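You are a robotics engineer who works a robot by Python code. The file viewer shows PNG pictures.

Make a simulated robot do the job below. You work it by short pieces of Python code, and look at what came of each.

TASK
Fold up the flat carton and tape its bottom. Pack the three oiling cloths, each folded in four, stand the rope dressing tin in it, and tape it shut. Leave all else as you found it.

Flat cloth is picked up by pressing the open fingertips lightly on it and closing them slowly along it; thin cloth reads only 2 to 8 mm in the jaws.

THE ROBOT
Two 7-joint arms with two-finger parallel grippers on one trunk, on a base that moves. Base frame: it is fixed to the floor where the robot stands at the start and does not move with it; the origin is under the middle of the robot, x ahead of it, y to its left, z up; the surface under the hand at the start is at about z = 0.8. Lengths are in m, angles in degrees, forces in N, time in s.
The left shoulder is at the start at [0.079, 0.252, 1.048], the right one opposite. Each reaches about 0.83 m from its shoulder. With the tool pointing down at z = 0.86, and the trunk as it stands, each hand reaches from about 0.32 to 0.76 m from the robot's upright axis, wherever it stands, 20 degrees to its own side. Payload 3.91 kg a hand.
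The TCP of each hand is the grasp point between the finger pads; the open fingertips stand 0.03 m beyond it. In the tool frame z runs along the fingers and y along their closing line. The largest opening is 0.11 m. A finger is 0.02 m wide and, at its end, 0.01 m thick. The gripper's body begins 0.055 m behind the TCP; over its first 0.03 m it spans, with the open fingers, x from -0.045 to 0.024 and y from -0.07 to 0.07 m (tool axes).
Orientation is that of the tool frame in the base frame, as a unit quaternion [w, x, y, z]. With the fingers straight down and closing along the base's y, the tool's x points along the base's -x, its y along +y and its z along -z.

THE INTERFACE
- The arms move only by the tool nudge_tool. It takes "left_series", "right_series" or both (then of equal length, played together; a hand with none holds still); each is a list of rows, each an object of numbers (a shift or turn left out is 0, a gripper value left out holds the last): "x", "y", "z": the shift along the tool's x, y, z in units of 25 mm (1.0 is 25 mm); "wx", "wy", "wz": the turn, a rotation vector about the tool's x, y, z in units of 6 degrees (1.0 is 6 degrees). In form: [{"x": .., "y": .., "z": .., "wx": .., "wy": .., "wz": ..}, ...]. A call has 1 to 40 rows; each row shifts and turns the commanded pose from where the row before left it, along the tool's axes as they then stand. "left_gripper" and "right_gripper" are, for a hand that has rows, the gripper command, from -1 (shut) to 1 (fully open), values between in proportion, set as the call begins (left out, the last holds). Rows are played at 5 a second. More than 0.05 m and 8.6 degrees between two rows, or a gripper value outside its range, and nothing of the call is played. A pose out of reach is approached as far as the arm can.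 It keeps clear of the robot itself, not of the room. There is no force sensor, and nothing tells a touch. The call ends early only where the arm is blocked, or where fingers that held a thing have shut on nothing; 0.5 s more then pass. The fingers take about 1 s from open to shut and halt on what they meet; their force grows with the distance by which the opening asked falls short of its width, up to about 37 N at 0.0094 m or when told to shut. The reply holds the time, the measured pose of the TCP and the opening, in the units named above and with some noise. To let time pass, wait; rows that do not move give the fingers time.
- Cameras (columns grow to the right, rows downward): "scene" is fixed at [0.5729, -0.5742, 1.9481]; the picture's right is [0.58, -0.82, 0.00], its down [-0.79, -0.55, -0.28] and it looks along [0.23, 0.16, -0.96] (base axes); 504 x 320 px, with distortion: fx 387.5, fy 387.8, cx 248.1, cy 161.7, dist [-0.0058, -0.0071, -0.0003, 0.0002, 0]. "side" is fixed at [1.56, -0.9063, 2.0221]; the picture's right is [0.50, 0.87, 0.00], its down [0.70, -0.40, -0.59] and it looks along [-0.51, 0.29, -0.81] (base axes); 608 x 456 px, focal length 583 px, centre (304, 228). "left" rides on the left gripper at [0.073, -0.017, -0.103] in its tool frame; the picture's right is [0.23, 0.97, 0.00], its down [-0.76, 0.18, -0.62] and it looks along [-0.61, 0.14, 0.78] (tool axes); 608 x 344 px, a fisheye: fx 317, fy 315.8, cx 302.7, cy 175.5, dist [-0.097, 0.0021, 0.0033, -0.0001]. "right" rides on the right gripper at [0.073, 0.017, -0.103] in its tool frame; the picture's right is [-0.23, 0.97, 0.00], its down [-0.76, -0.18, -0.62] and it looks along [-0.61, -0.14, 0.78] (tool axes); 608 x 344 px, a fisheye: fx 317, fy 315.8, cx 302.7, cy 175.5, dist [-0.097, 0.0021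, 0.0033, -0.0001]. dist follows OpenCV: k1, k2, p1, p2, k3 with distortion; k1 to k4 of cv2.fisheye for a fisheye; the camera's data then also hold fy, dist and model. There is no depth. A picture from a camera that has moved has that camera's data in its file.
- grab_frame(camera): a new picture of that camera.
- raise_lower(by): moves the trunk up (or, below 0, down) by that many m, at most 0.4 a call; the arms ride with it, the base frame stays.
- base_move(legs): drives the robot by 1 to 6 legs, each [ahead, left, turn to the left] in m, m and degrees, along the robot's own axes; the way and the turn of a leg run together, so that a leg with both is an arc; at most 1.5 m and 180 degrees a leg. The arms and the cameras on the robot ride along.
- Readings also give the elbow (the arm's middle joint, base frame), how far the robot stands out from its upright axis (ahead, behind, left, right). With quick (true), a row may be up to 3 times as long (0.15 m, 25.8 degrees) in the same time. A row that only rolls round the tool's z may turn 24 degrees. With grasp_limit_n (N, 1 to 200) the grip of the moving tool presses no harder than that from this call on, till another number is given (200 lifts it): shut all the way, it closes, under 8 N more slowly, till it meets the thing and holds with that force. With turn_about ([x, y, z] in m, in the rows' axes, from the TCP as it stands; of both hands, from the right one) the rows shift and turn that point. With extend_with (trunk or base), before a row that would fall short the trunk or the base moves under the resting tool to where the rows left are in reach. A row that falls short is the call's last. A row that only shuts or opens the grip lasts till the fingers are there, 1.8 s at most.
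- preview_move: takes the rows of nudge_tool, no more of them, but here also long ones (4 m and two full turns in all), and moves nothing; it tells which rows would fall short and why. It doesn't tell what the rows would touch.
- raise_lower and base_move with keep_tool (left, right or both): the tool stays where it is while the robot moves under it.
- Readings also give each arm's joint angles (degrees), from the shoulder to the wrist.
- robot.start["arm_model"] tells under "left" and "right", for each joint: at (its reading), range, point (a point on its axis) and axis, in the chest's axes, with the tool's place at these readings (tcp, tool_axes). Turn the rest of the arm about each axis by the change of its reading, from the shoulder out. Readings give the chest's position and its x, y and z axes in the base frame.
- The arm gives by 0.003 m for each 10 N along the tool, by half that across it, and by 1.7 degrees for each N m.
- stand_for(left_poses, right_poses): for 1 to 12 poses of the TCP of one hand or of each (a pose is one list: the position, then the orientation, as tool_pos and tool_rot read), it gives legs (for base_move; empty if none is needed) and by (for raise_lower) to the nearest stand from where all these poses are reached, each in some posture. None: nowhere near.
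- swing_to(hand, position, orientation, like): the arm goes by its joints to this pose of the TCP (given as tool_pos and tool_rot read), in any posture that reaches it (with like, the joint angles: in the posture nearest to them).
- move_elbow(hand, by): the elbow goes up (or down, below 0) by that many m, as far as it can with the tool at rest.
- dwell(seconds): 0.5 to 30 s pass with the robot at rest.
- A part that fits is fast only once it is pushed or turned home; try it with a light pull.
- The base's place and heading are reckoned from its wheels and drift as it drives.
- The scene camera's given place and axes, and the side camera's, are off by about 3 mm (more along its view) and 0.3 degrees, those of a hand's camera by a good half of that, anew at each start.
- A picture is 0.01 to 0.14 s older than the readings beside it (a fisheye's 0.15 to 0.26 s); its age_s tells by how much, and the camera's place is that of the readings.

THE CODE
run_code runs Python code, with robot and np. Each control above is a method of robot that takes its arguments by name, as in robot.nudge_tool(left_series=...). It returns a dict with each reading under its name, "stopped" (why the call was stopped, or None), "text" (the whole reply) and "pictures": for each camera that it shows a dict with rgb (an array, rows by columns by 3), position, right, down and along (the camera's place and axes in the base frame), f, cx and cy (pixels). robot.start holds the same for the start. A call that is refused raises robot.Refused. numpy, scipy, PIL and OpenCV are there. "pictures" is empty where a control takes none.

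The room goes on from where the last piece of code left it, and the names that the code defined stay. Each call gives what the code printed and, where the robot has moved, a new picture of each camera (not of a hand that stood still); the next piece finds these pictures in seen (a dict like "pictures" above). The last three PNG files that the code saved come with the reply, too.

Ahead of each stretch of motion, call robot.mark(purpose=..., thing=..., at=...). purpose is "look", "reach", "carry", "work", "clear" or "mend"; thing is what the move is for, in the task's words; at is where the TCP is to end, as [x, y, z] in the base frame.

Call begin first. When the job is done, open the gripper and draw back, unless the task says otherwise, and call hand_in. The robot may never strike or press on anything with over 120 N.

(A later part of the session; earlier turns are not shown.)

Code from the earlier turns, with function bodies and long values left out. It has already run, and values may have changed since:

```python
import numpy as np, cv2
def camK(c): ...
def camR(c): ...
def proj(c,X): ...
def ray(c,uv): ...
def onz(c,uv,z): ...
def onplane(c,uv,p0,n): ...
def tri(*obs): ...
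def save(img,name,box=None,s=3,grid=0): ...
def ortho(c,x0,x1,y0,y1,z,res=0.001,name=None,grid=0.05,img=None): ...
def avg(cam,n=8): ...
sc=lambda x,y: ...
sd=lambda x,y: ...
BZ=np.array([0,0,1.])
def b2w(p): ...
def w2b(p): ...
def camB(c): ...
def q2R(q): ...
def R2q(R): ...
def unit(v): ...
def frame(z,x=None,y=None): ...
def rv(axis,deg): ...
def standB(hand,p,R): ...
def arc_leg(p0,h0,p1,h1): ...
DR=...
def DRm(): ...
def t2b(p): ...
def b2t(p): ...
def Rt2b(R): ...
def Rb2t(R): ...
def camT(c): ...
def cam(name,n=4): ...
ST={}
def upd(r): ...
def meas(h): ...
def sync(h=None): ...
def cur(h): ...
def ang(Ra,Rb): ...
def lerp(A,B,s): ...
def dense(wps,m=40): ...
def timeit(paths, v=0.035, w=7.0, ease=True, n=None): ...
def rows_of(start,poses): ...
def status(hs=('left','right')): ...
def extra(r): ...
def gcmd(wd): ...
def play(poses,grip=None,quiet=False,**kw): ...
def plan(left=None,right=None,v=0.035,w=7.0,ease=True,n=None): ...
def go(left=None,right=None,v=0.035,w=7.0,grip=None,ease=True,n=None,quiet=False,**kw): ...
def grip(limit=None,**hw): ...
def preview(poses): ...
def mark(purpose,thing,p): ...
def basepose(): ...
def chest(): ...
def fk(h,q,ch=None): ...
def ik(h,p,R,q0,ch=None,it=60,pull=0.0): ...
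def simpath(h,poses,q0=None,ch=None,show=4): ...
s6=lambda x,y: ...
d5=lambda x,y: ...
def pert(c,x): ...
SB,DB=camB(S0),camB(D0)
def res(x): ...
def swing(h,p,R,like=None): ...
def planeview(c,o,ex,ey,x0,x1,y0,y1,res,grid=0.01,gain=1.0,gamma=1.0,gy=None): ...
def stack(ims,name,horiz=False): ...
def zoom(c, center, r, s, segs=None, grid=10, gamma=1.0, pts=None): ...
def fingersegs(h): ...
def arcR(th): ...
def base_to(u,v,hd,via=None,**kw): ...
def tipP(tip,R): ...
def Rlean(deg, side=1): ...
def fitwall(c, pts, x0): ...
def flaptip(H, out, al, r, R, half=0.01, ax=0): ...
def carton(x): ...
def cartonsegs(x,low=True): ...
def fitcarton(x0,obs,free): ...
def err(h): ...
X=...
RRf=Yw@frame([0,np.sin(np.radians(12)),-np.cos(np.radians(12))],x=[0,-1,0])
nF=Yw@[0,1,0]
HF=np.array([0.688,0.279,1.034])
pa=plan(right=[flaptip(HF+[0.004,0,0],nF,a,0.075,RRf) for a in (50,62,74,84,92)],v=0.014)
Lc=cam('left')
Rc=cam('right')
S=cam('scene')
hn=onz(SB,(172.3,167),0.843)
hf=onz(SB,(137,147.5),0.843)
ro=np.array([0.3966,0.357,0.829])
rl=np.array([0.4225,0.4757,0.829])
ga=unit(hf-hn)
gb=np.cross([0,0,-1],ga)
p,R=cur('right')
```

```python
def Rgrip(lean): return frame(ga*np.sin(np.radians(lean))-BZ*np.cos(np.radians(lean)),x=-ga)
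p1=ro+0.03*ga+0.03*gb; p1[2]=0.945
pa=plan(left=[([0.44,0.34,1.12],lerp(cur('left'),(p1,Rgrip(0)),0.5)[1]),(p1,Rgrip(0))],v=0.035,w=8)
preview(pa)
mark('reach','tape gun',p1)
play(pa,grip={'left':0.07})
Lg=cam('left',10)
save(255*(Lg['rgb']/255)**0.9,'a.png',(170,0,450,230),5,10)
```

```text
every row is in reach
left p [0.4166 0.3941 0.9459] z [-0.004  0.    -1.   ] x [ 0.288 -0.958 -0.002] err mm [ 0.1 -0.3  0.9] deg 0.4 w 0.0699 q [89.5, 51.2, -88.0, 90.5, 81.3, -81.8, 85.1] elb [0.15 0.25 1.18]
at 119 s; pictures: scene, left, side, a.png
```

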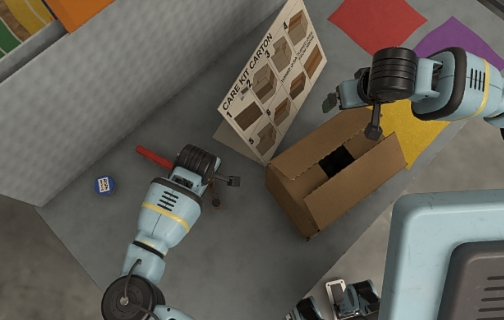

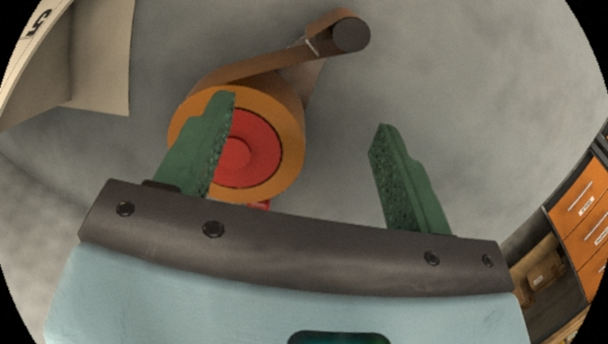

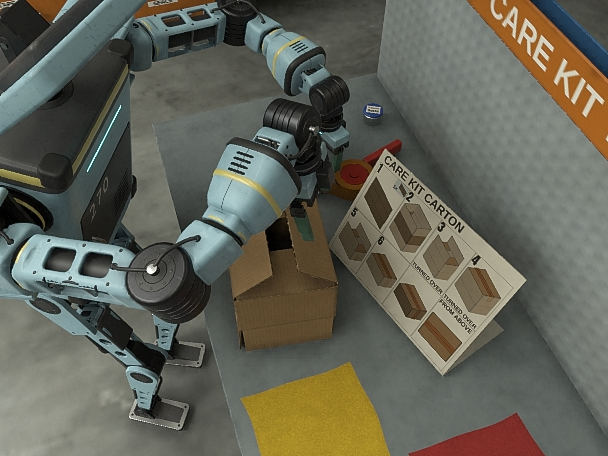

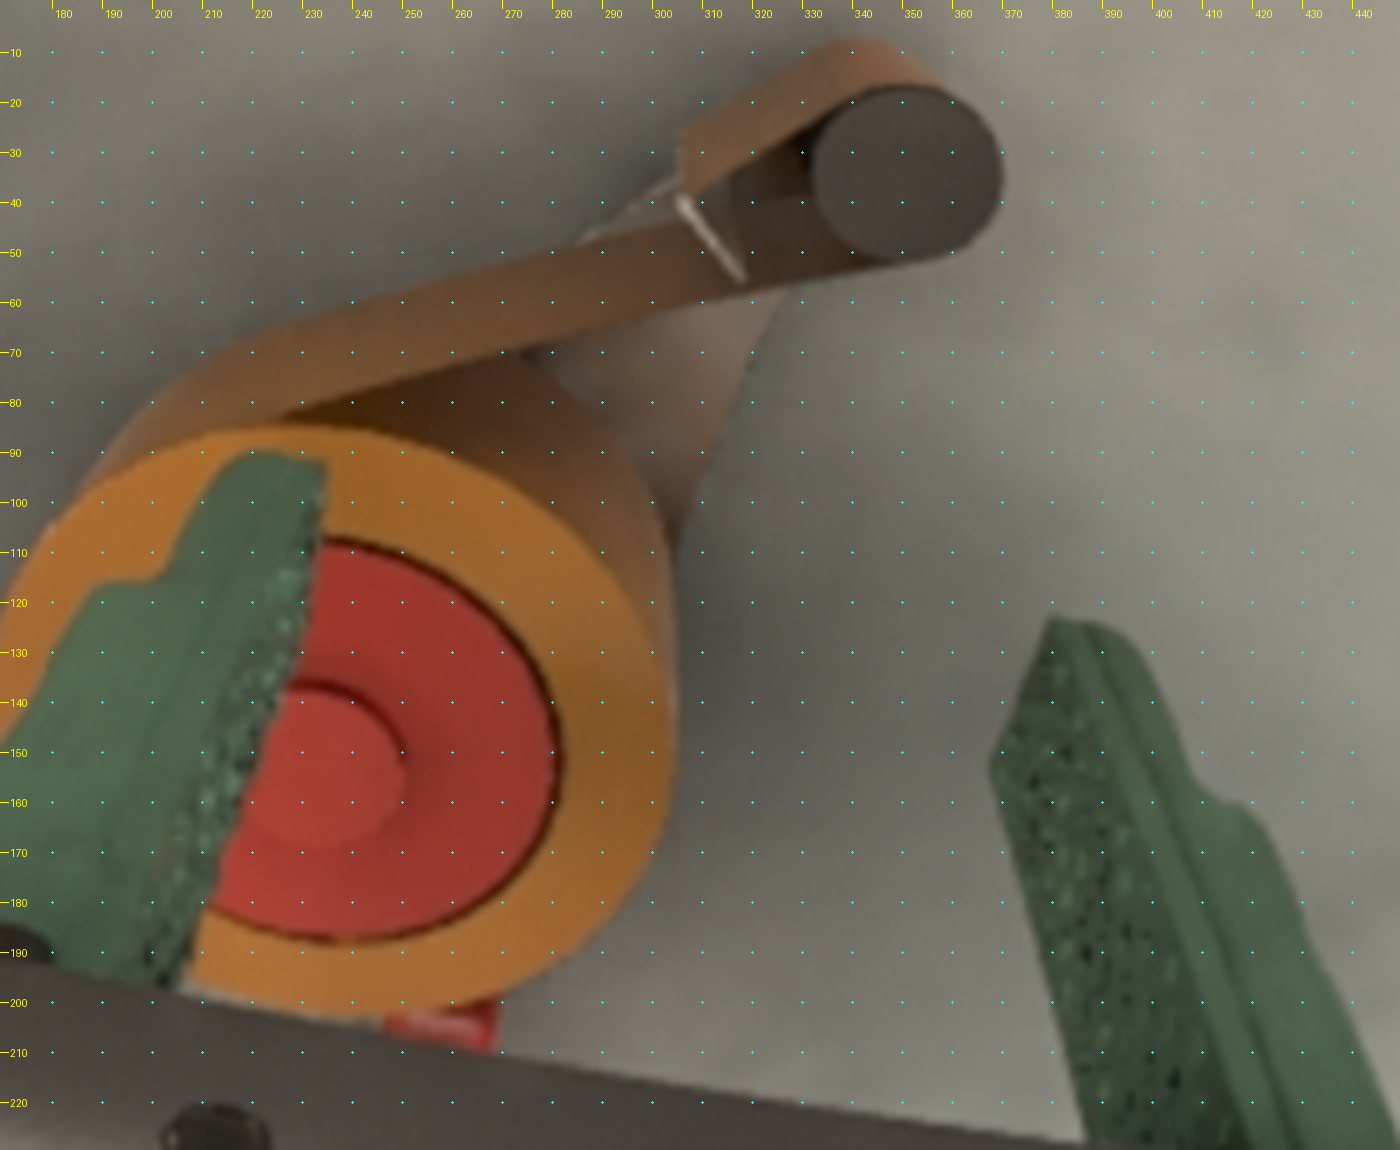

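```python
o=onz(Lg,(351,34),0.854); print('roller',o)
for n,uv in [('blade tip',(305.5,39.5)),('blade base',(318,55.5)),('roller e1',(332,34)),('roller e2',(370,35))]:
    q=onz(Lg,uv,0.854); print(n,((q-o)@ga).round(4),((q-o)@gb).round(4))
pts=np.array([onz(Lg,uv,0.853) for uv in [(233,107),(260,116),(278,137),(282,155),(270,177),(240,187.5),(212,181)]])
A_=np.c_[2*pts[:,:2],np.ones(len(pts))]; s_=np.linalg.lstsq(A_,(pts[:,:2]**2).sum(1),rcond=None)[0]; hub=np.array([*s_[:2],0.853]); print('hub',hub,np.sqrt(s_[2]+s_[:2]@s_[:2]),(hub-o)@ga,(hub-o)@gb)
print('handle near',onz(Lg,(257,204.5),0.843),hn)
stack([planeview(Lg,o,gb,ga,-0.04,0.13,-0.04,0.19,0.00025,0.01),planeview(SB,[*ro[:2],0.854],gb,ga,-0.04,0.13,-0.04,0.19,0.00025,0.01)],'a.png',True)
```

```text
roller [0.407  0.3509 0.854 ]
blade tip 0.011 0.0268
blade base 0.02 0.0165
roller e1 0.0033 0.0116
roller e2 -0.003 -0.0119
hub [0.4344 0.4708 0.853 ] 0.03747410210558289 0.1066835710628693 0.061268806600166204
handle near [0.3912 0.5226 0.843 ] [0.3762 0.5251 0.843 ]
at 119 s; pictures: a.png
```

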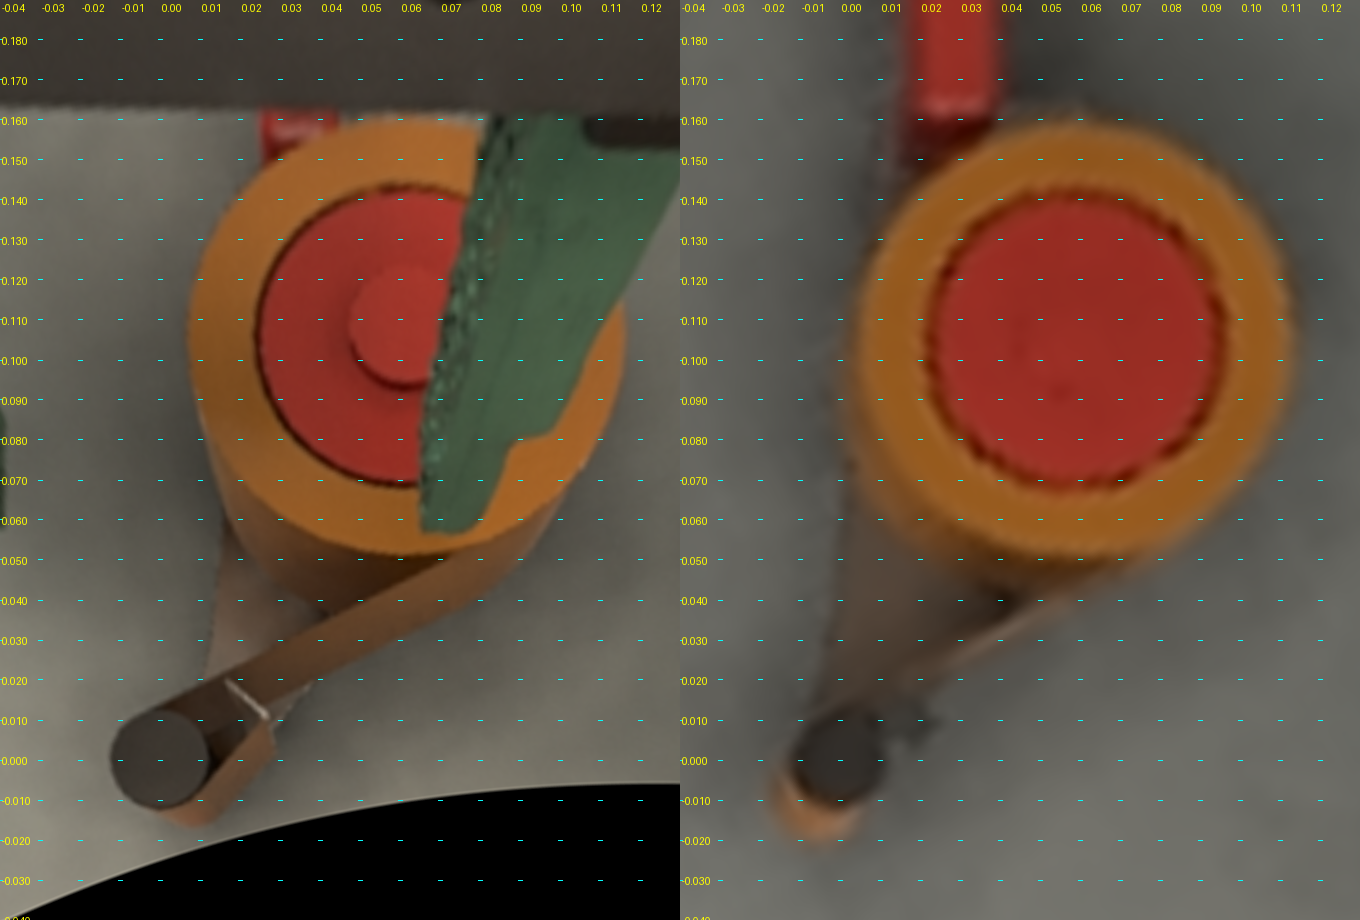

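```python
DR['t']=DR['t']-np.array([0.011,-0.0055,0])
RG=Rgrip(20); pg=ro+0.197*ga+0.030*gb; pg[2]=0.838
pa=plan(left=[(pg+[0,0,0.09]-0.04*ga,Rgrip(15)),(pg+[0,0,0.048],RG)],v=0.03)
preview(pa)
mark('reach','tape gun',pg)
play(pa,grip={'left':0.055})
Lc=cam('left',6)
hs=lambda b,z:(np.array([*(ro+0.165*ga+b*gb)[:2],z]),np.array([*(ro+0.292*ga+b*gb)[:2],z]))
zoom(Lc,(304,125),(200,125),3.5,[hs(0.019,0.843),hs(0.041,0.843),(hs(0.019,0.843)[0],hs(0.041,0.843)[0])]+fingersegs('left'),20,0.8).save('a.png')
```

```text
every row is in reach
left p [0.3676 0.5538 0.8871] z [-0.104  0.329 -0.939] x [ 0.277 -0.897 -0.345] err mm [-0.  -0.4  1.1] deg 0.3 w 0.0551 q [86.2, 40.3, -91.5, 57.4, 65.7, -65.0, 71.0] elb [0.2  0.27 1.16]
at 121 s; pictures: scene, left, side, a.png
```

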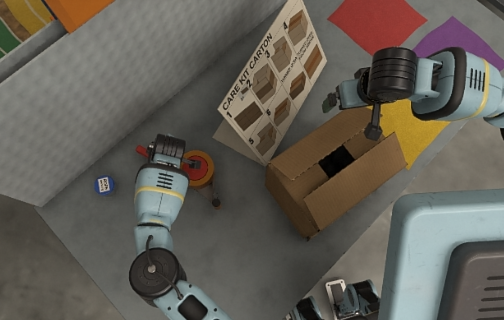

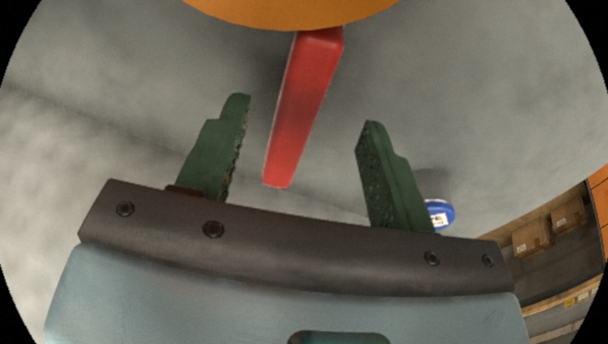

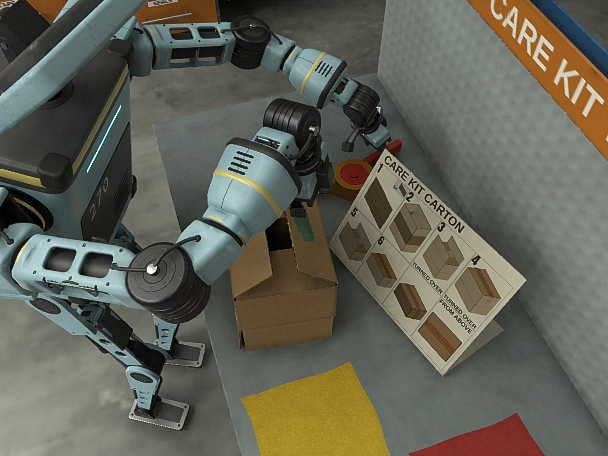

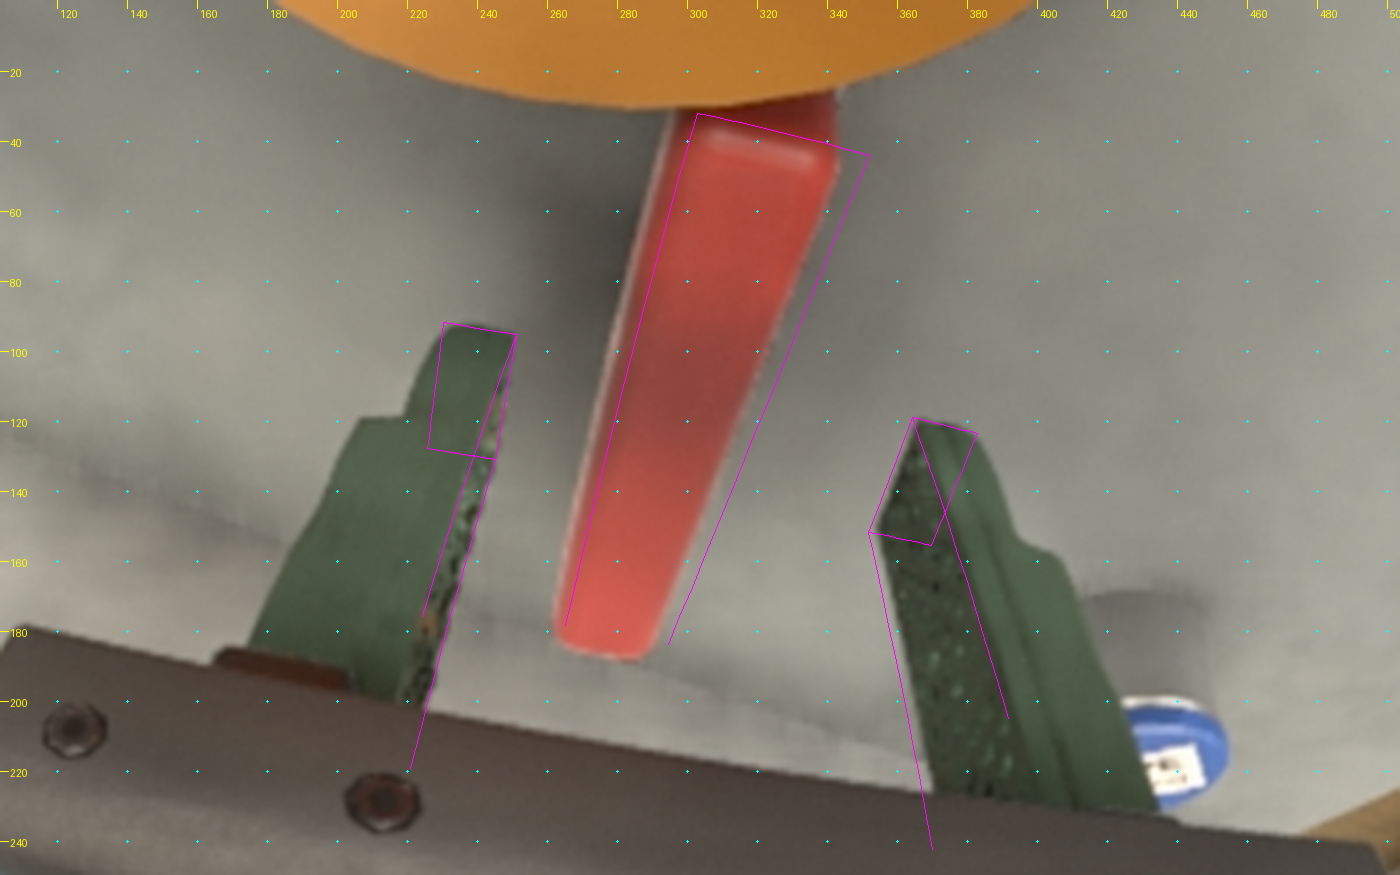

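```python
pg2=pg+0.003*gb
go(left=[(pg2,RG)],v=0.015)
grip(200,left=0.0)
L1=cam('left',4); GRIP0=meas('left')
mark('carry','tape gun',pg2+[0,0,0.06])
go(left=[(pg2+[0,0,0.06],RG)],v=0.015)
L2=cam('left',4)
stack([zoom(L1,(304,125),(200,125),1.8,None,20,0.8),zoom(L2,(304,125),(200,125),1.8,None,20,0.8)],'a.png',True)
```

```text
left p [0.37   0.5541 0.8387] z [-0.104  0.329 -0.939] x [ 0.277 -0.897 -0.345] err mm [-0.5 -0.9  0.7] deg 0.3 w 0.0551 q [81.4, 35.7, -90.8, 49.0, 65.0, -59.8, 69.0] elb [0.22 0.26 1.13]
left p [0.37   0.5541 0.8391] z [-0.104  0.329 -0.939] x [ 0.277 -0.897 -0.345] err mm [-0.5 -0.9  1.1] deg 0.3 w 0.0217 q [81.4, 35.8, -90.8, 49.1, 65.0, -59.8, 69.0] elb [0.22 0.26 1.13]
left p [0.3703 0.5546 0.8993] z [-0.105  0.332 -0.937] x [ 0.275 -0.896 -0.349] err mm [-0.2 -0.5  1.3] deg 0.5 w 0.0217 q [87.4, 40.6, -91.4, 58.6, 65.7, -66.4, 71.2] elb [0.19 0.27 1.16]
at 125 s; pictures: scene, left, side, a.png
```

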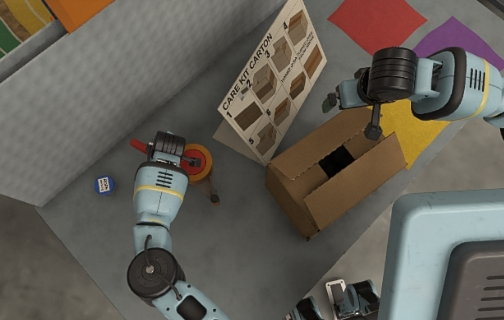

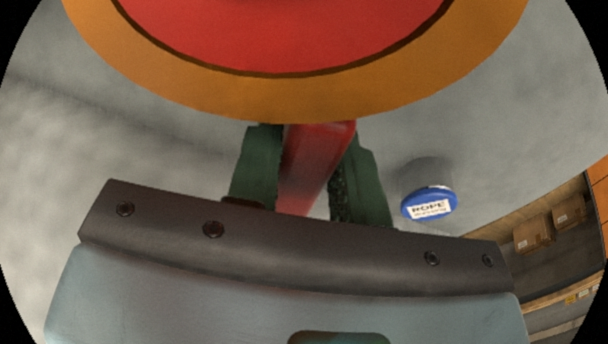

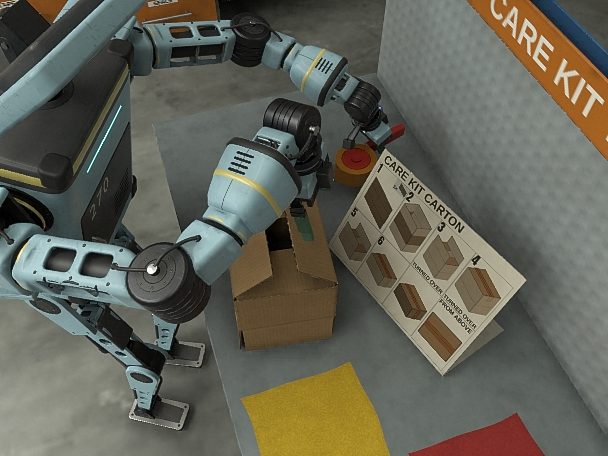

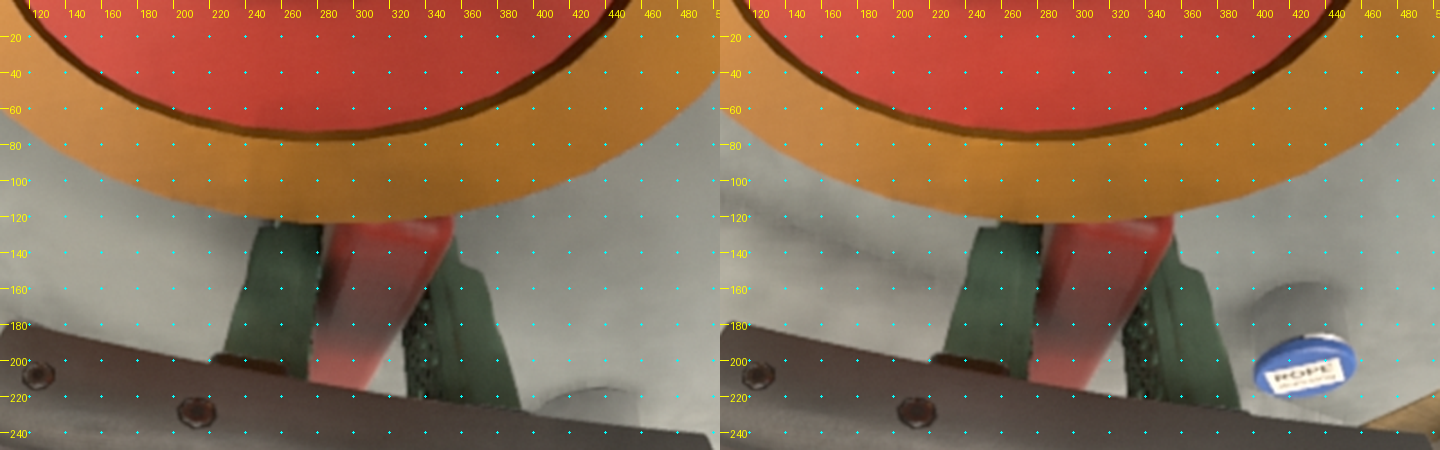

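```python
lib6=r'''
def gun_from_grip(Rt,ga,gb,tcp_abc):
    G=np.stack([ga,gb,np.cross(ga,gb)],1); return dict(R=G.T@Rt,p=np.array(tcp_abc))
def gunpose(C,t,s,h,psi,lat=0.0):
    # C: centre of the carton's top face; gives the TCP pose
    Z=np.array([0,0,1.]); a=t*np.cos(np.radians(psi))+Z*np.sin(np.radians(psi)); b=-t*np.sin(np.radians(psi))+Z*np.cos(np.radians(psi)); c=np.cross(a,b)
    G=np.stack([a,b,c],1); o=C+s*t+h*Z+lat*c
    return o+G@GT['p'],G@GT['R']
def gunframe(p,R):
    G=R@GT['R'].T; return p-G@GT['p'],G
def gunstate(C,t,pose=None):
    o,G=gunframe(*(pose or meas('left'))); c=np.cross(t,[0,0,1.]); d=o-C
    return np.array([d@t,d[2],d@c]),np.degrees(np.arctan2(G[2,0],G[:,0]@t)),np.degrees(np.arcsin(G[2,2])),np.degrees(np.arcsin(G[:,2]@t))
def gunsegs(pose=None):
    o,G=gunframe(*(pose or meas('left'))); S=[]; P3=lambda a,b,c:o+G@np.array([a,b,c])
    for c in(-0.025,0.025):
        for (a0,b0,r) in((0,0,0.012),(0.106,0.060,0.055)):
            q=[P3(a0+r*np.cos(x),b0+r*np.sin(x),c) for x in np.linspace(0,2*np.pi,17)]; S+=list(zip(q[:-1],q[1:]))
    S+=[(P3(0.011,0.027,-0.025),P3(0.011,0.027,0.025)),(P3(0.165,0.03,0),P3(0.292,0.03,0))]
    return S
def segdist(a,b,c,d):
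    A=np.linspace(a,b,9); v=d-c; s=np.clip((A-c)@v/max(v@v,1e-9),0,1); return np.linalg.norm(A-(c+s[:,None]*v),axis=1).min()
def chest_at(u,v,hd,zc=None):
    zc=zc or ST['chest position'][2]; k=(1.2405-zc)/(1.2405-1.0587); ah=0.005+0.0576*k; pit=13.3+19.8*k
    Y=rv([0,0,1],hd); return np.array([u,v,zc])+Y@[ah,0,0],Y@rv([0,1,0],pit)
def armcaps(h,p,R,ch,sw=0.0,w=0.11):
    # elbow by swivel angle sw (deg up from straight out); gives capsules and reach
    sg=1 if h=='left' else -1; S_=ch[0]+ch[1]@[0.02,sg*0.252,0]; W=p-0.19*R[:,2]; d=np.linalg.norm(W-S_); n=(W-S_)/d
    x=(0.334**2-0.309**2+d*d)/(2*d); r=np.sqrt(max(0.334**2-x*x,0)); out=unit(sg*np.cross([0,0,1.],n)); up=np.cross(n,out)*sg
    E=S_+x*n+r*(out*np.cos(np.radians(sw))+up*np.sin(np.radians(sw))); f=unit(W-E)
    T=lambda *q:p+R@np.array(q)
    caps=[(S_,E,0.06),(E,E+0.12*f,0.055),(E+0.15*f,E+0.19*f,0.072),(W,W,0.058),(T(-0.01,-0.05,-0.085),T(-0.01,0.05,-0.085),0.042),(T(0.073,-sg*0.017,-0.11),T(0.03,0,-0.13),0.022)]
    caps+=[(T(0,k*(w/2+.006),0.02),T(0,k*(w/2+.006),-0.055),0.012) for k in(-1,1)]
    return caps,d,E
def guncaps(p,R):
    o,G=gunframe(p,R); P3=lambda a,b,c=0:o+G@np.array([a,b,c])
    return [(P3(0.165,0.03),P3(0.285,0.03),0.02),(P3(0.106,0.06),P3(0.106,0.06),0.06),(P3(0,0,-.015),P3(0,0,.015),0.015),(P3(0,0,.02),P3(0.09,0.02,.02),0.014)]
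def clear(A,B): return min(segdist(a,b,c,d)-r-q for a,b,r in A for c,d,q in B)
def holdpose(C,t,s,lat,yaw,lean,dz=0.0,camside=1):
    # closing axis turned by yaw from the seam, wrist leaning to the far side
    Z=np.array([0,0,1.]); c=np.cross(t,Z); l=c*np.cos(np.radians(yaw))-t*np.sin(np.radians(yaw))
    R=frame(-Z*np.cos(np.radians(lean))-l*np.sin(np.radians(lean)),x=camside*l)
    return tipP(C+s*t+lat*c+Z*(dz+0.01*np.sin(np.radians(abs(lean)))),R)
'''
open('lib6.py','w').write(lib6); exec(lib6)
GT=gun_from_grip(RG,ga,gb,[0.196,0.030,-0.010])
C=np.array([X['u'],X['v'],1.036]); t=-(rv([0,0,1],X['yaw'])@[1,0,0])
ph1=[(-0.18,-0.055,125),(-0.154,-0.055,125),(-0.154,0,115),(-0.14,0.012,105),(-0.10,0.012,85)]
ph2=[(-0.10,0.012,85),(-0.05,0.012,70),(0,0.012,65),(0.05,0.012,60),(0.14,0.012,45),(0.154,0,10),(0.154,-0.055,0),(0.154,-0.055,55)]
res_=[]
for hd in (125,135,145,155):
  for u in np.arange(0.9,1.16,0.04):
    for v in (-0.22,-0.18,-0.14):
      ch=chest_at(u,v,hd); dl=[];cl=[];dr=[];cb=[]
      body=[(ch[0]+ch[1]@[0,k,-0.2],ch[0]+ch[1]@[0,k,0.3],0.13) for k in(-0.05,0.05)]
      for ph,hp in((ph1,holdpose(C,t,0.04,0,45,30)),(ph2,holdpose(C,t,0.0,0.07,0,35))):
        A,d,_=armcaps('right',*hp,ch,0); dr.append(d); c_=[]
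        for g in ph:
            P_=gunpose(C,t,*g); B,d,_=armcaps('left',*P_,ch,-20,0.022); dl.append(d); c_.append(clear(A,B+guncaps(*P_))); cb.append(clear(body,B[3:]+guncaps(*P_)))
        cl.append(min(c_))
      res_.append((min(0.625-max(dl),0.625-max(dr),min(cb),cl[0],cl[1]+0.02),hd,u,v,max(dl),min(dl),*dr,*cl,min(cb)))
for r_ in sorted(res_,reverse=True)[:10]: print(np.round(r_,3))
```

```text
[ -0.012 125.      0.98   -0.18    0.571   0.286   0.527   0.614  -0.004   0.029  -0.012]
[ -0.014 135.      1.02   -0.18    0.639   0.313   0.519   0.601   0.006   0.029   0.009]
[ -0.015 135.      1.02   -0.14    0.616   0.275   0.502   0.578   0.017   0.029  -0.015]
[ -0.017 135.      0.98   -0.22    0.636   0.357   0.505   0.596  -0.017   0.029   0.009]
[ -0.018 125.      0.98   -0.22    0.596   0.326   0.548   0.64   -0.018   0.007   0.018]
[ -0.02  125.      1.02   -0.18    0.6     0.281   0.561   0.645  -0.008   0.005   0.013]
[ -0.021 135.      0.98   -0.18    0.611   0.318   0.484   0.57   -0.007   0.029  -0.021]
[ -0.022 135.      1.06   -0.14    0.647   0.275   0.539   0.612   0.01    0.029   0.008]
[ -0.022 125.      1.02   -0.14    0.578   0.243   0.544   0.622   0.003   0.029  -0.022]
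[ -0.027 125.      0.94   -0.22    0.57    0.328   0.515   0.611  -0.027   0.029  -0.002]
at 125 s; pictures: none, as the robot has not moved
```

```python
ph1=[(-0.18,-0.055,125),(-0.154,-0.055,125),(-0.154,0,118),(-0.14,0.012,108),(-0.115,0.012,100)]
for hd,u,v in[(135,1.02,-0.17),(130,1.01,-0.17),(135,1.04,-0.14)]:
  ch=chest_at(u,v,hd); out=[]
  for s in(0.0,0.03,0.06):
    for yaw in(35,45,60):
      for lean in(20,35,50):
        hp=holdpose(C,t,s,0,yaw,lean); A,d,E=armcaps('right',*hp,ch,0); c_=[]
        for g in ph1:
            P_=gunpose(C,t,*g); B,_,_=armcaps('left',*P_,ch,-20,0.022); c_.append(clear(A,B+guncaps(*P_)))
        out.append((min(c_),s,yaw,lean,d))
  print(hd,u,v); 
  for o in [o for o in sorted(out,reverse=True) if o[4]<0.62][:5]: print(np.round(o,3))
  q=ST['left_joint angles']
  for g in ph1[:1]+ph1[2:]+ph2[2:]:
      P_=gunpose(C,t,*g); q,e=ik('left',*P_,q,ch,pull=0.1,it=150); W=P_[0]-0.19*P_[1][:,2]; print(g,q.round(0),round(e,4),'wrist in chest',(ch[1].T@(W-ch[0])).round(2))
```

```text
135 1.02 -0.17
[ 0.027  0.03  35.    50.     0.512]
[ 0.022  0.03  45.    50.     0.484]
[ 0.021  0.06  45.    50.     0.512]
[ 0.02   0.03  45.    35.     0.498]
[ 0.018  0.    35.    35.     0.491]
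(-0.18, -0.055, 125) [  89.   -1. -116.  127.  -48.  -73.   71.] 0.0 wrist in chest [ 0.19 -0.02 -0.13]
(-0.154, 0, 118) [  96.    7. -107.  133.  -39.  -70.   77.] 0.0 wrist in chest [ 0.2   0.01 -0.06]
(-0.14, 0.012, 108) [  96.   14. -100.  134.  -37.  -65.   84.] 0.0 wrist in chest [ 0.22  0.03 -0.03]
(-0.115, 0.012, 100) [ 93.  22. -96. 134. -37. -58.  93.] 0.0 wrist in chest [ 0.25  0.05 -0.01]
(0, 0.012, 65) [ 81.  41. -74. 115. -39. -28. 134.] 0.0 wrist in chest [0.4  0.17 0.03]
(0.05, 0.012, 60) [ 73.  40. -61. 105. -37. -14. 134.] 0.0 wrist in chest [0.45 0.2  0.04]
(0.14, 0.012, 45) [ 72.  33. -50.  78. -26.   7. 135.] 0.0 wrist in chest [0.55 0.28 0.05]
(0.154, 0, 10) [ 80.  29. -68.  51.   7.  17. 141.] 0.0001 wrist in chest [ 0.62  0.32 -0.01]
(0.154, -0.055, 0) [ 79.  21. -78.  31.  21.  29. 141.] 0.0001 wrist in chest [ 0.64  0.32 -0.09]
(0.154, -0.055, 55) [ 65.  31. -47.  77.  -7.  13.  99.] 0.0 wrist in chest [ 0.56  0.27 -0.01]
130 1.01 -0.17
[ 0.023  0.03  35.    50.     0.526]
[ 0.022  0.03  45.    50.     0.498]
[ 0.018  0.    35.    35.     0.504]
[ 0.017  0.06  45.    50.     0.525]
[ 0.017  0.03  45.    35.     0.511]
(-0.18, -0.055, 125) [  91.   -2. -118.  128.  -46.  -81.   70.] 0.0 wrist in chest [ 0.18 -0.01 -0.13]
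(-0.154, 0, 118) [  98.    7. -109.  135.  -38.  -77.   75.] 0.0001 wrist in chest [ 0.19  0.02 -0.06]
(-0.14, 0.012, 108) [  97.   15. -102.  137.  -36.  -72.   83.] 0.0 wrist in chest [ 0.21  0.04 -0.03]
(-0.115, 0.012, 100) [ 95.  23. -98. 137. -36. -65.  91.] 0.0 wrist in chest [ 0.24  0.07 -0.02]
(0, 0.012, 65) [ 84.  48. -78. 121. -38. -34. 136.] 0.0 wrist in chest [0.38 0.2  0.02]
(0.05, 0.012, 60) [ 73.  47. -63. 112. -38. -20. 137.] 0.0001 wrist in chest [0.43 0.24 0.03]
(0.14, 0.012, 45) [ 68.  42. -48.  87. -28.   1. 138.] 0.0 wrist in chest [0.52 0.32 0.04]
(0.154, 0, 10) [ 73.  38. -60.  64.   6.  11. 140.] 0.0001 wrist in chest [ 0.58  0.36 -0.02]
(0.154, -0.055, 0) [ 71.  33. -66.  50.  17.  19. 137.] 0.0001 wrist in chest [ 0.61  0.37 -0.1 ]
(0.154, -0.055, 55) [ 58.  37. -40.  85. -13.   9. 105.] 0.0 wrist in chest [ 0.53  0.31 -0.02]
135 1.04 -0.14
[ 0.037  0.06  45.    50.     0.514]
[ 0.034  0.03  35.    35.     0.523]
[ 0.033  0.06  35.    50.     0.542]
[ 0.032  0.03  45.    35.     0.503]
[ 0.028  0.03  35.    50.     0.514]
(-0.18, -0.055, 125) [  85.    6. -116.  133.  -52.  -70.   67.] 0.0 wrist in chest [ 0.18  0.02 -0.13]
(-0.154, 0, 118) [  92.   13. -106.  139.  -42.  -67.   72.] 0.0001 wrist in chest [ 0.2   0.04 -0.06]
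(-0.14, 0.012, 108) [ 92.  21. -99. 140. -38. -63.  82.] 0.0001 wrist in chest [ 0.22  0.06 -0.03]
(-0.115, 0.012, 100) [ 91.  29. -94. 139. -37. -55.  91.] 0.0001 wrist in chest [ 0.25  0.09 -0.01]
(0, 0.012, 65) [ 77.  46. -70. 118. -40. -24. 135.] 0.0 wrist in chest [0.4  0.2  0.03]
(0.05, 0.012, 60) [ 70.  44. -57. 107. -37. -11. 135.] 0.0 wrist in chest [0.45 0.24 0.04]
(0.14, 0.012, 45) [ 70.  38. -48.  80. -25.  10. 135.] 0.0 wrist in chest [0.54 0.31 0.04]
(0.154, 0, 10) [ 80.  33. -69.  52.   9.  20. 142.] 0.0001 wrist in chest [ 0.61  0.35 -0.02]
(0.154, -0.055, 0) [ 79.  25. -81.  32.  22.  32. 142.] 0.0001 wrist in chest [ 0.64  0.36 -0.09]
(0.154, -0.055, 55) [ 64.  36. -47.  78.  -4.  16.  99.] 0.0 wrist in chest [ 0.55  0.31 -0.01]
at 125 s; pictures: none, as the robot has not moved
```

```python
STAND=(1.015,-0.175,132.0)
def rebase(pose,frm,to):
    Q=rv([0,0,1],to[2]-frm[2]); return (np.array([to[0],to[1],0])+Q@(pose[0]-np.array([frm[0],frm[1],0])),Q@pose[1])
bp,bh=basepose(); NOW=(bp[0],bp[1],bh)
rl_=rebase(gunpose(C,t,-0.19,0.125,120),STAND,NOW); rr_=rebase(holdpose(C,t,0.035,0,38,45,0.14),STAND,NOW)
p,R=cur('left')
w1=(np.array([0.36,0.46,1.06]),lerp((p,R),rl_,0.1)[1]); w2=(np.array([0.40,0.26,1.27]),lerp((p,R),rl_,0.55)[1])
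pr0=cur('right')
pa=plan(left=[w1,w2,rl_],right=[lerp(pr0,rr_,0.4),lerp(pr0,rr_,0.8),rr_],v=0.04,w=7)
print(len(pa['left']),rl_[0],rr_[0]); preview(pa)
ch=chest()
for i in range(0,len(pa['left']),2):
    P_=pa['left'][i]; o,G=gunframe(*P_); A,_,_=armcaps('right',*pa['right'][i],ch,10); B,d,_=armcaps('left',*P_,ch,0,0.022)
    print(i,'roller',o.round(2),'roll',(o+G@[0.106,0.06,0]).round(2),'end',(o+G@[0.29,0.03,0]).round(2),'clear %.3f'%clear(A,B+guncaps(*P_)),'d %.2f'%d)
```

```text
28 [ 0.7182 -0.0598  1.3157] [0.6799 0.275  1.2043]
left hand would fall short: row 13, 14, 15, 16, 17, 18, 19, 28 (row 13: joint 4 at its end (1 is at the shoulder); short by 0.015 m and 3.0 degrees; no clear posture reaches the last pose from here; it does with the base -0.1 m ahead and 0.0 to the left; it does with the tool turned by [5.0, 7.0, -12.0] degrees about the base axes; with extend_with the robot looks for a place from which the rows are in reach)
0 roller [0.4  0.35 0.9 ] roll [0.42 0.47 0.9 ] end [0.34 0.64 0.9 ] clear 0.299 d 0.57
2 roller [0.38 0.32 0.94] roll [0.42 0.44 0.95] end [0.35 0.61 0.96] clear 0.268 d 0.52
4 roller [0.37 0.29 0.98] roll [0.41 0.4  1.  ] end [0.35 0.58 1.02] clear 0.248 d 0.47
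6 roller [0.35 0.26 1.02] roll [0.4  0.37 1.05] end [0.35 0.54 1.08] clear 0.233 d 0.42
8 roller [0.34 0.23 1.03] roll [0.4  0.32 1.08] end [0.38 0.5  1.14] clear 0.205 d 0.35
10 roller [0.32 0.21 1.05] roll [0.4  0.28 1.11] end [0.4  0.45 1.2 ] clear 0.188 d 0.29
12 roller [0.32 0.2  1.06] roll [0.4  0.25 1.14] end [0.42 0.39 1.26] clear 0.176 d 0.25
14 roller [0.32 0.2  1.09] roll [0.4  0.22 1.18] end [0.43 0.33 1.32] clear 0.169 d 0.21
16 roller [0.35 0.19 1.1 ] roll [0.43 0.18 1.19] end [0.47 0.27 1.35] clear 0.145 d 0.18
18 roller [0.41 0.17 1.1 ] roll [0.48 0.14 1.19] end [0.52 0.2  1.36] clear 0.111 d 0.16
20 roller [0.47 0.15 1.11] roll [0.53 0.1  1.2 ] end [0.58 0.13 1.38] clear 0.097 d 0.16
22 roller [0.54 0.12 1.12] roll [0.59 0.06 1.2 ] end [0.63 0.05 1.39] clear 0.096 d 0.19
24 roller [0.61 0.1  1.13] roll [0.65 0.01 1.21] end [ 0.68 -0.02  1.39] clear 0.106 d 0.23
26 roller [0.69 0.07 1.16] roll [ 0.71 -0.03  1.22] end [ 0.73 -0.09  1.4 ] clear 0.068 d 0.28
at 125 s; pictures: scene, side
```

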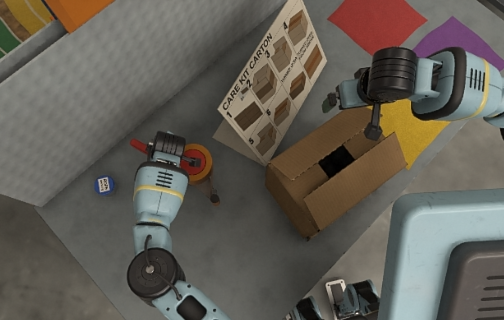

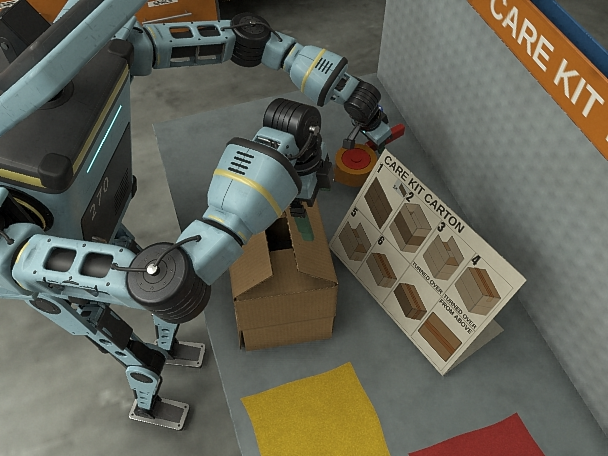

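```python
def wristpath(A,B,vias,n=12):
    # pose path whose wrist runs through the via points, the turn spread evenly
    W=[A[0]-0.19*A[1][:,2]]+[np.array(v,float) for v in vias]+[B[0]-0.19*B[1][:,2]]
    d=np.concatenate([[0],np.cumsum(np.linalg.norm(np.diff(W,axis=0),axis=1))]); d/=d[-1]
    from scipy.interpolate import PchipInterpolator
    f=PchipInterpolator(d,np.array(W)); out=[]
    for s in np.linspace(0,1,n+1)[1:]:
        R=lerp(A,B,s)[1]; out.append((f(s)+0.19*R[:,2],R))
    return out
def rel(x,y,z,st=None):
    st=st or (*basepose()[0],basepose()[1]); return np.array([st[0],st[1],z])+rv([0,0,1],st[2])@[x,y,0]
def ptext(**hp):
    return robot.preview_move(**{h+'_series':rows_of(cur(h),P_) for h,P_ in hp.items()})['text']
for st in [(1.015,-0.175,132.0),(1.04,-0.17,133.0),(1.04,-0.20,133.0)]:
    carry=rebase(gunpose(C,t,-0.10,0.115,100),st,NOW)
    wp=wristpath(cur('left'),carry,[rel(0.5,0.3,1.25),rel(0.40,0.17,1.28)],8)
    seq=[rebase(gunpose(C,t,*g),st,NOW) for g in [(-0.18,0.05,110),(-0.18,-0.055,125),(-0.154,-0.055,125),(-0.154,0,118),(-0.14,0.012,108),(-0.115,0.012,100),(0,0.012,70),(0.14,0.012,45),(0.154,0,10),(0.154,-0.055,0),(0.154,-0.055,55)]]
    away=(rel(0.45,-0.45,1.25),cur('right')[1])
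    print(st,ptext(left=wp+seq,right=[away]*(len(wp)+len(seq))))
```

```text
(1.015, -0.175, 132.0) every row is in reach
(1.04, -0.17, 133.0) every row is in reach
(1.04, -0.2, 133.0) left hand would fall short: row 18 (row 18: the arm is stretched; short by 0.041 m and 5.0 degrees; another posture of the arm reaches the last pose; with extend_with the robot looks for a place from which the rows are in reach)
at 125 s; pictures: scene, side
```

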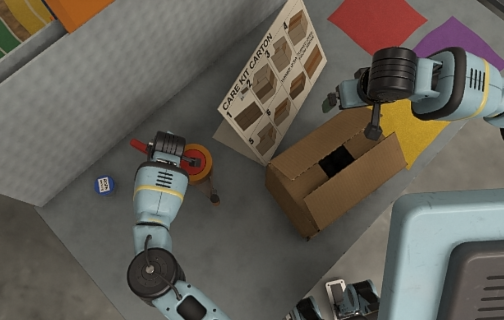

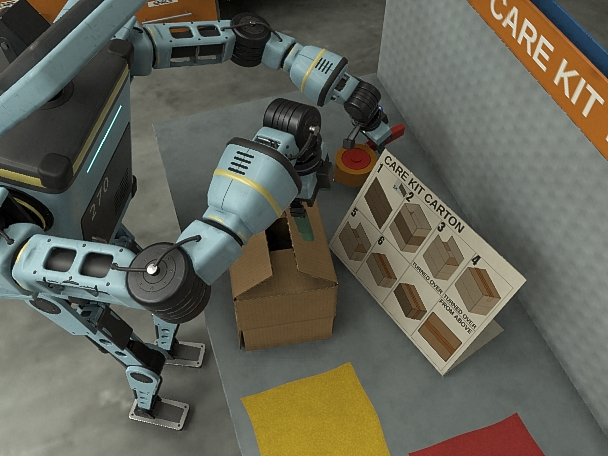

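```python
STAND=(1.025,-0.172,132.0)
carry=rebase(gunpose(C,t,-0.10,0.125,100),STAND,NOW)
rr_=rebase(holdpose(C,t,0.0,0.13,38,45,0.13),STAND,NOW)
wp=wristpath(cur('left'),carry,[rel(0.53,0.33,1.22),rel(0.43,0.22,1.30)],10)
pr0=cur('right')
pa=plan(left=wp,right=[lerp(pr0,rr_,min(1,(i+1)/7)) for i in range(10)],v=0.04,w=7)
print(len(pa['left'])); txt=ptext(**pa); print(txt)
ch=chest(); mn=9
for i in range(0,len(pa['left']),2):
    P_=pa['left'][i]; o,G=gunframe(*P_); A,_,_=armcaps('right',*pa['right'][i],ch,10); B,d,_=armcaps('left',*P_,ch,0,0.022); c_=clear(A,B+guncaps(*P_)); mn=min(mn,c_)
    print(i,'roller',o.round(2),'roll',(o+G@[0.106,0.06,0]).round(2),'end',(o+G@[0.29,0.03,0]).round(2),'clear %.3f'%c_,'d %.2f'%d,'R',pa['right'][i][0].round(2))
```

```text
23
every row is in reach
0 roller [0.4  0.36 0.9 ] roll [0.43 0.48 0.9 ] end [0.35 0.65 0.91] clear 0.303 d 0.58 R [0.74 0.24 1.2 ]
2 roller [0.4  0.37 0.93] roll [0.45 0.49 0.96] end [0.39 0.66 0.98] clear 0.287 d 0.56 R [0.75 0.25 1.2 ]
4 roller [0.42 0.38 0.97] roll [0.47 0.48 1.01] end [0.44 0.66 1.06] clear 0.275 d 0.53 R [0.76 0.25 1.2 ]
6 roller [0.44 0.39 1.  ] roll [0.5  0.47 1.06] end [0.48 0.64 1.13] clear 0.250 d 0.51 R [0.77 0.26 1.2 ]
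8 roller [0.46 0.38 1.03] roll [0.53 0.45 1.11] end [0.53 0.61 1.2 ] clear 0.209 d 0.48 R [0.78 0.26 1.2 ]
10 roller [0.49 0.37 1.06] roll [0.56 0.41 1.15] end [0.57 0.55 1.27] clear 0.166 d 0.45 R [0.78 0.26 1.2 ]
12 roller [0.53 0.34 1.08] roll [0.6  0.36 1.18] end [0.62 0.49 1.32] clear 0.125 d 0.42 R [0.79 0.27 1.19]
14 roller [0.56 0.32 1.1 ] roll [0.62 0.31 1.2 ] end [0.65 0.41 1.36] clear 0.091 d 0.39 R [0.8  0.27 1.19]
16 roller [0.6  0.28 1.11] roll [0.65 0.26 1.22] end [0.67 0.33 1.39] clear 0.058 d 0.36 R [0.81 0.27 1.19]
18 roller [0.63 0.24 1.13] roll [0.67 0.2  1.24] end [0.69 0.24 1.42] clear 0.045 d 0.33 R [0.81 0.27 1.19]
20 roller [0.66 0.2  1.15] roll [0.69 0.13 1.25] end [0.69 0.15 1.43] clear 0.062 d 0.31 R [0.81 0.27 1.19]
22 roller [0.68 0.16 1.16] roll [0.7  0.08 1.25] end [0.7  0.08 1.44] clear 0.067 d 0.30 R [0.81 0.27 1.19]
at 125 s; pictures: scene, side
```

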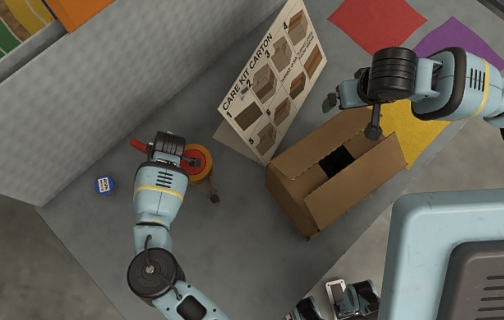

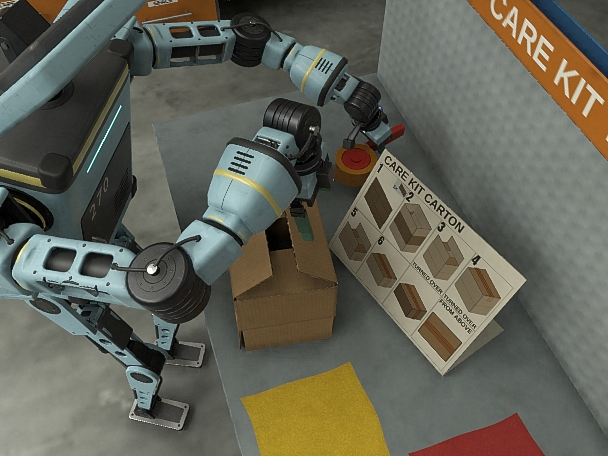

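```python
CARD=dict(tl=np.array([0.546,0.487,1.066]),tr=np.array([0.95,0.606,1.066]),bl=np.array([0.586,0.342,0.80]),br=np.array([0.99,0.461,0.80]),rl=np.array([0.506,0.632,0.80]))
def obst(X=None):
    K=CARD; O=[(K['tl']*(1-s)+K['bl']*s,K['tr']*(1-s)+K['br']*s,0.003) for s in np.linspace(0,1,7)]+[(K['tl'],K['bl'],0.003),(K['tl'],K['rl'],0.003),(K['tr'],K['br'],0.003)]
    if X: O+=[(a,b,0.003) for a,b in cartonsegs(X)]
    return O
def rollerpath(A,B,vias,n=12):
    from scipy.interpolate import PchipInterpolator
    W=np.array([gunframe(*A)[0]]+[v[0] for v in vias]+[gunframe(*B)[0]]); F=np.array([0]+[v[1] for v in vias]+[1.])
    d=np.concatenate([[0],np.cumsum(np.linalg.norm(np.diff(W,axis=0),axis=1)+0.2*np.diff(F))]); d/=d[-1]
    f=PchipInterpolator(d,W); g=PchipInterpolator(d,F); out=[]
    for s in np.linspace(0,1,n+1)[1:]:
        R=lerp(A,B,float(g(s)))[1]; out.append((f(s)+R@GT['R'].T@GT['p'],R))
    return out
X.update(aN=48,aF=48)
wp=rollerpath(cur('left'),carry,[([0.36,0.35,1.05],0.1),([0.39,0.37,1.14],0.38),([0.54,0.31,1.17],0.72)],12)
pa=plan(left=wp,right=[lerp(pr0,rr_,min(1,(i+1)/8)) for i in range(12)],v=0.04,w=7)
print(len(pa['left'])); txt=ptext(**pa); print(txt); m=[]
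for i in range(len(pa['left'])):
    P_=pa['left'][i]; A,_,_=armcaps('right',*pa['right'][i],ch,10); B,d,_=armcaps('left',*P_,ch,0,0.022)
    m.append((clear(A,B+guncaps(*P_)),clear(obst(X),B[3:]+guncaps(*P_)),clear(obst(X),A[3:]),d))
m=np.array(m); print(m.min(0))
if 'every row' in txt and m.min(0)[:3].min()>0.03:
    mark('carry','tape gun',carry[0]); play(pa)
```

```text
25
every row is in reach
[0.0662 0.0419 0.0663 0.2989]
left p [0.6833 0.0948 1.3495] z [0.934 0.119 0.337] x [ 0.306  0.224 -0.925] err mm [ 0.1 -1.4  0.7] deg 0.2 w 0.0217 q [96.5, 25.4, -73.9, 135.5, -9.1, -53.6, 76.9] elb [0.29 0.28 1.21]
right p [0.8077 0.2735 1.1946] z [-0.63   0.319 -0.708] x [ 0.631 -0.322 -0.706] err mm [-0.3 -0.6  0.3] deg 0.1 w 0.1094 q [96.6, 24.7, -59.0, 65.3, 107.9, -85.0, -50.2] elb [ 0.93 -0.08  1.22]
at 130 s; pictures: scene, right, left, side
```

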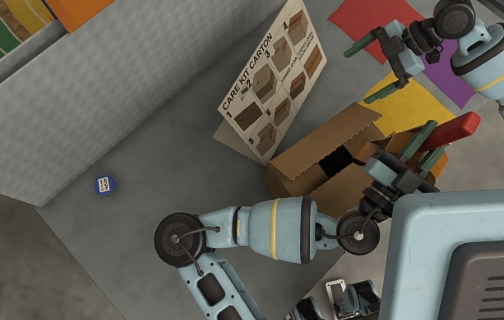

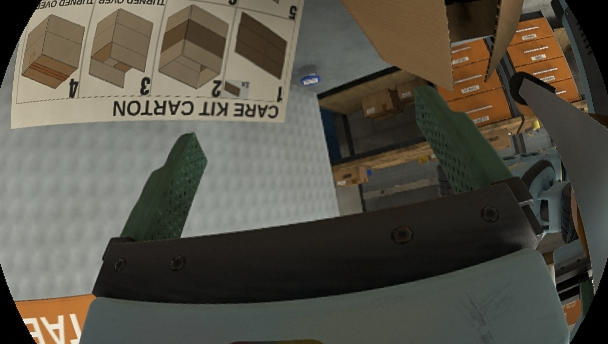

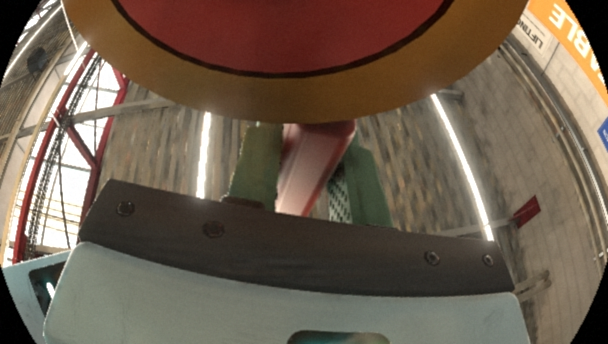

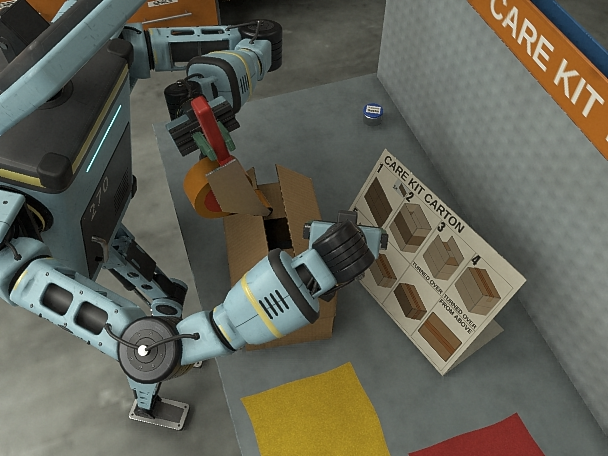

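```python
mark('carry','tape gun',gunpose(C,t,-0.10,0.125,100)[0])
base_to(*STAND)
S=cam('scene'); D=cam('side'); Rc=cam('right')
segs=cartonsegs(X)+gunsegs()+fingersegs('right')
zoom(Rc,(304,125),(300,125),2.5,segs,20,0.7).save('a.png')
stack([zoom(S,(345,150),(105,105),3.6,segs,10,0.7),zoom(D,(270,240),(95,120),3.2,segs,10,0.7)],'b.png',True)
```

```text
NOTE None ['cut short: leg 1']
base (array([ 1.0104, -0.1793]), 133.26403843419394) [0.66, 0.28, 0.44, 0.45]
left p [0.8063 0.1344 1.3499] z [0.179 0.926 0.334] x [-0.116  0.357 -0.927] err mm [0. 0. 0.] deg 0.0 w 0.0217 q [96.6, 25.5, -73.8, 135.5, -8.9, -53.6, 76.9] elb [ 0.51 -0.19  1.21]
right p [0.6758 0.3087 1.194 ] z [-0.499 -0.499 -0.708] x [ 0.504  0.498 -0.706] err mm [0. 0. 0.] deg 0.0 w 0.1094 q [96.7, 24.6, -59.0, 65.2, 107.9, -85.1, -50.3] elb [1.05 0.32 1.22]
at 136 s; pictures: scene, right, left, side, a.png, b.png
```

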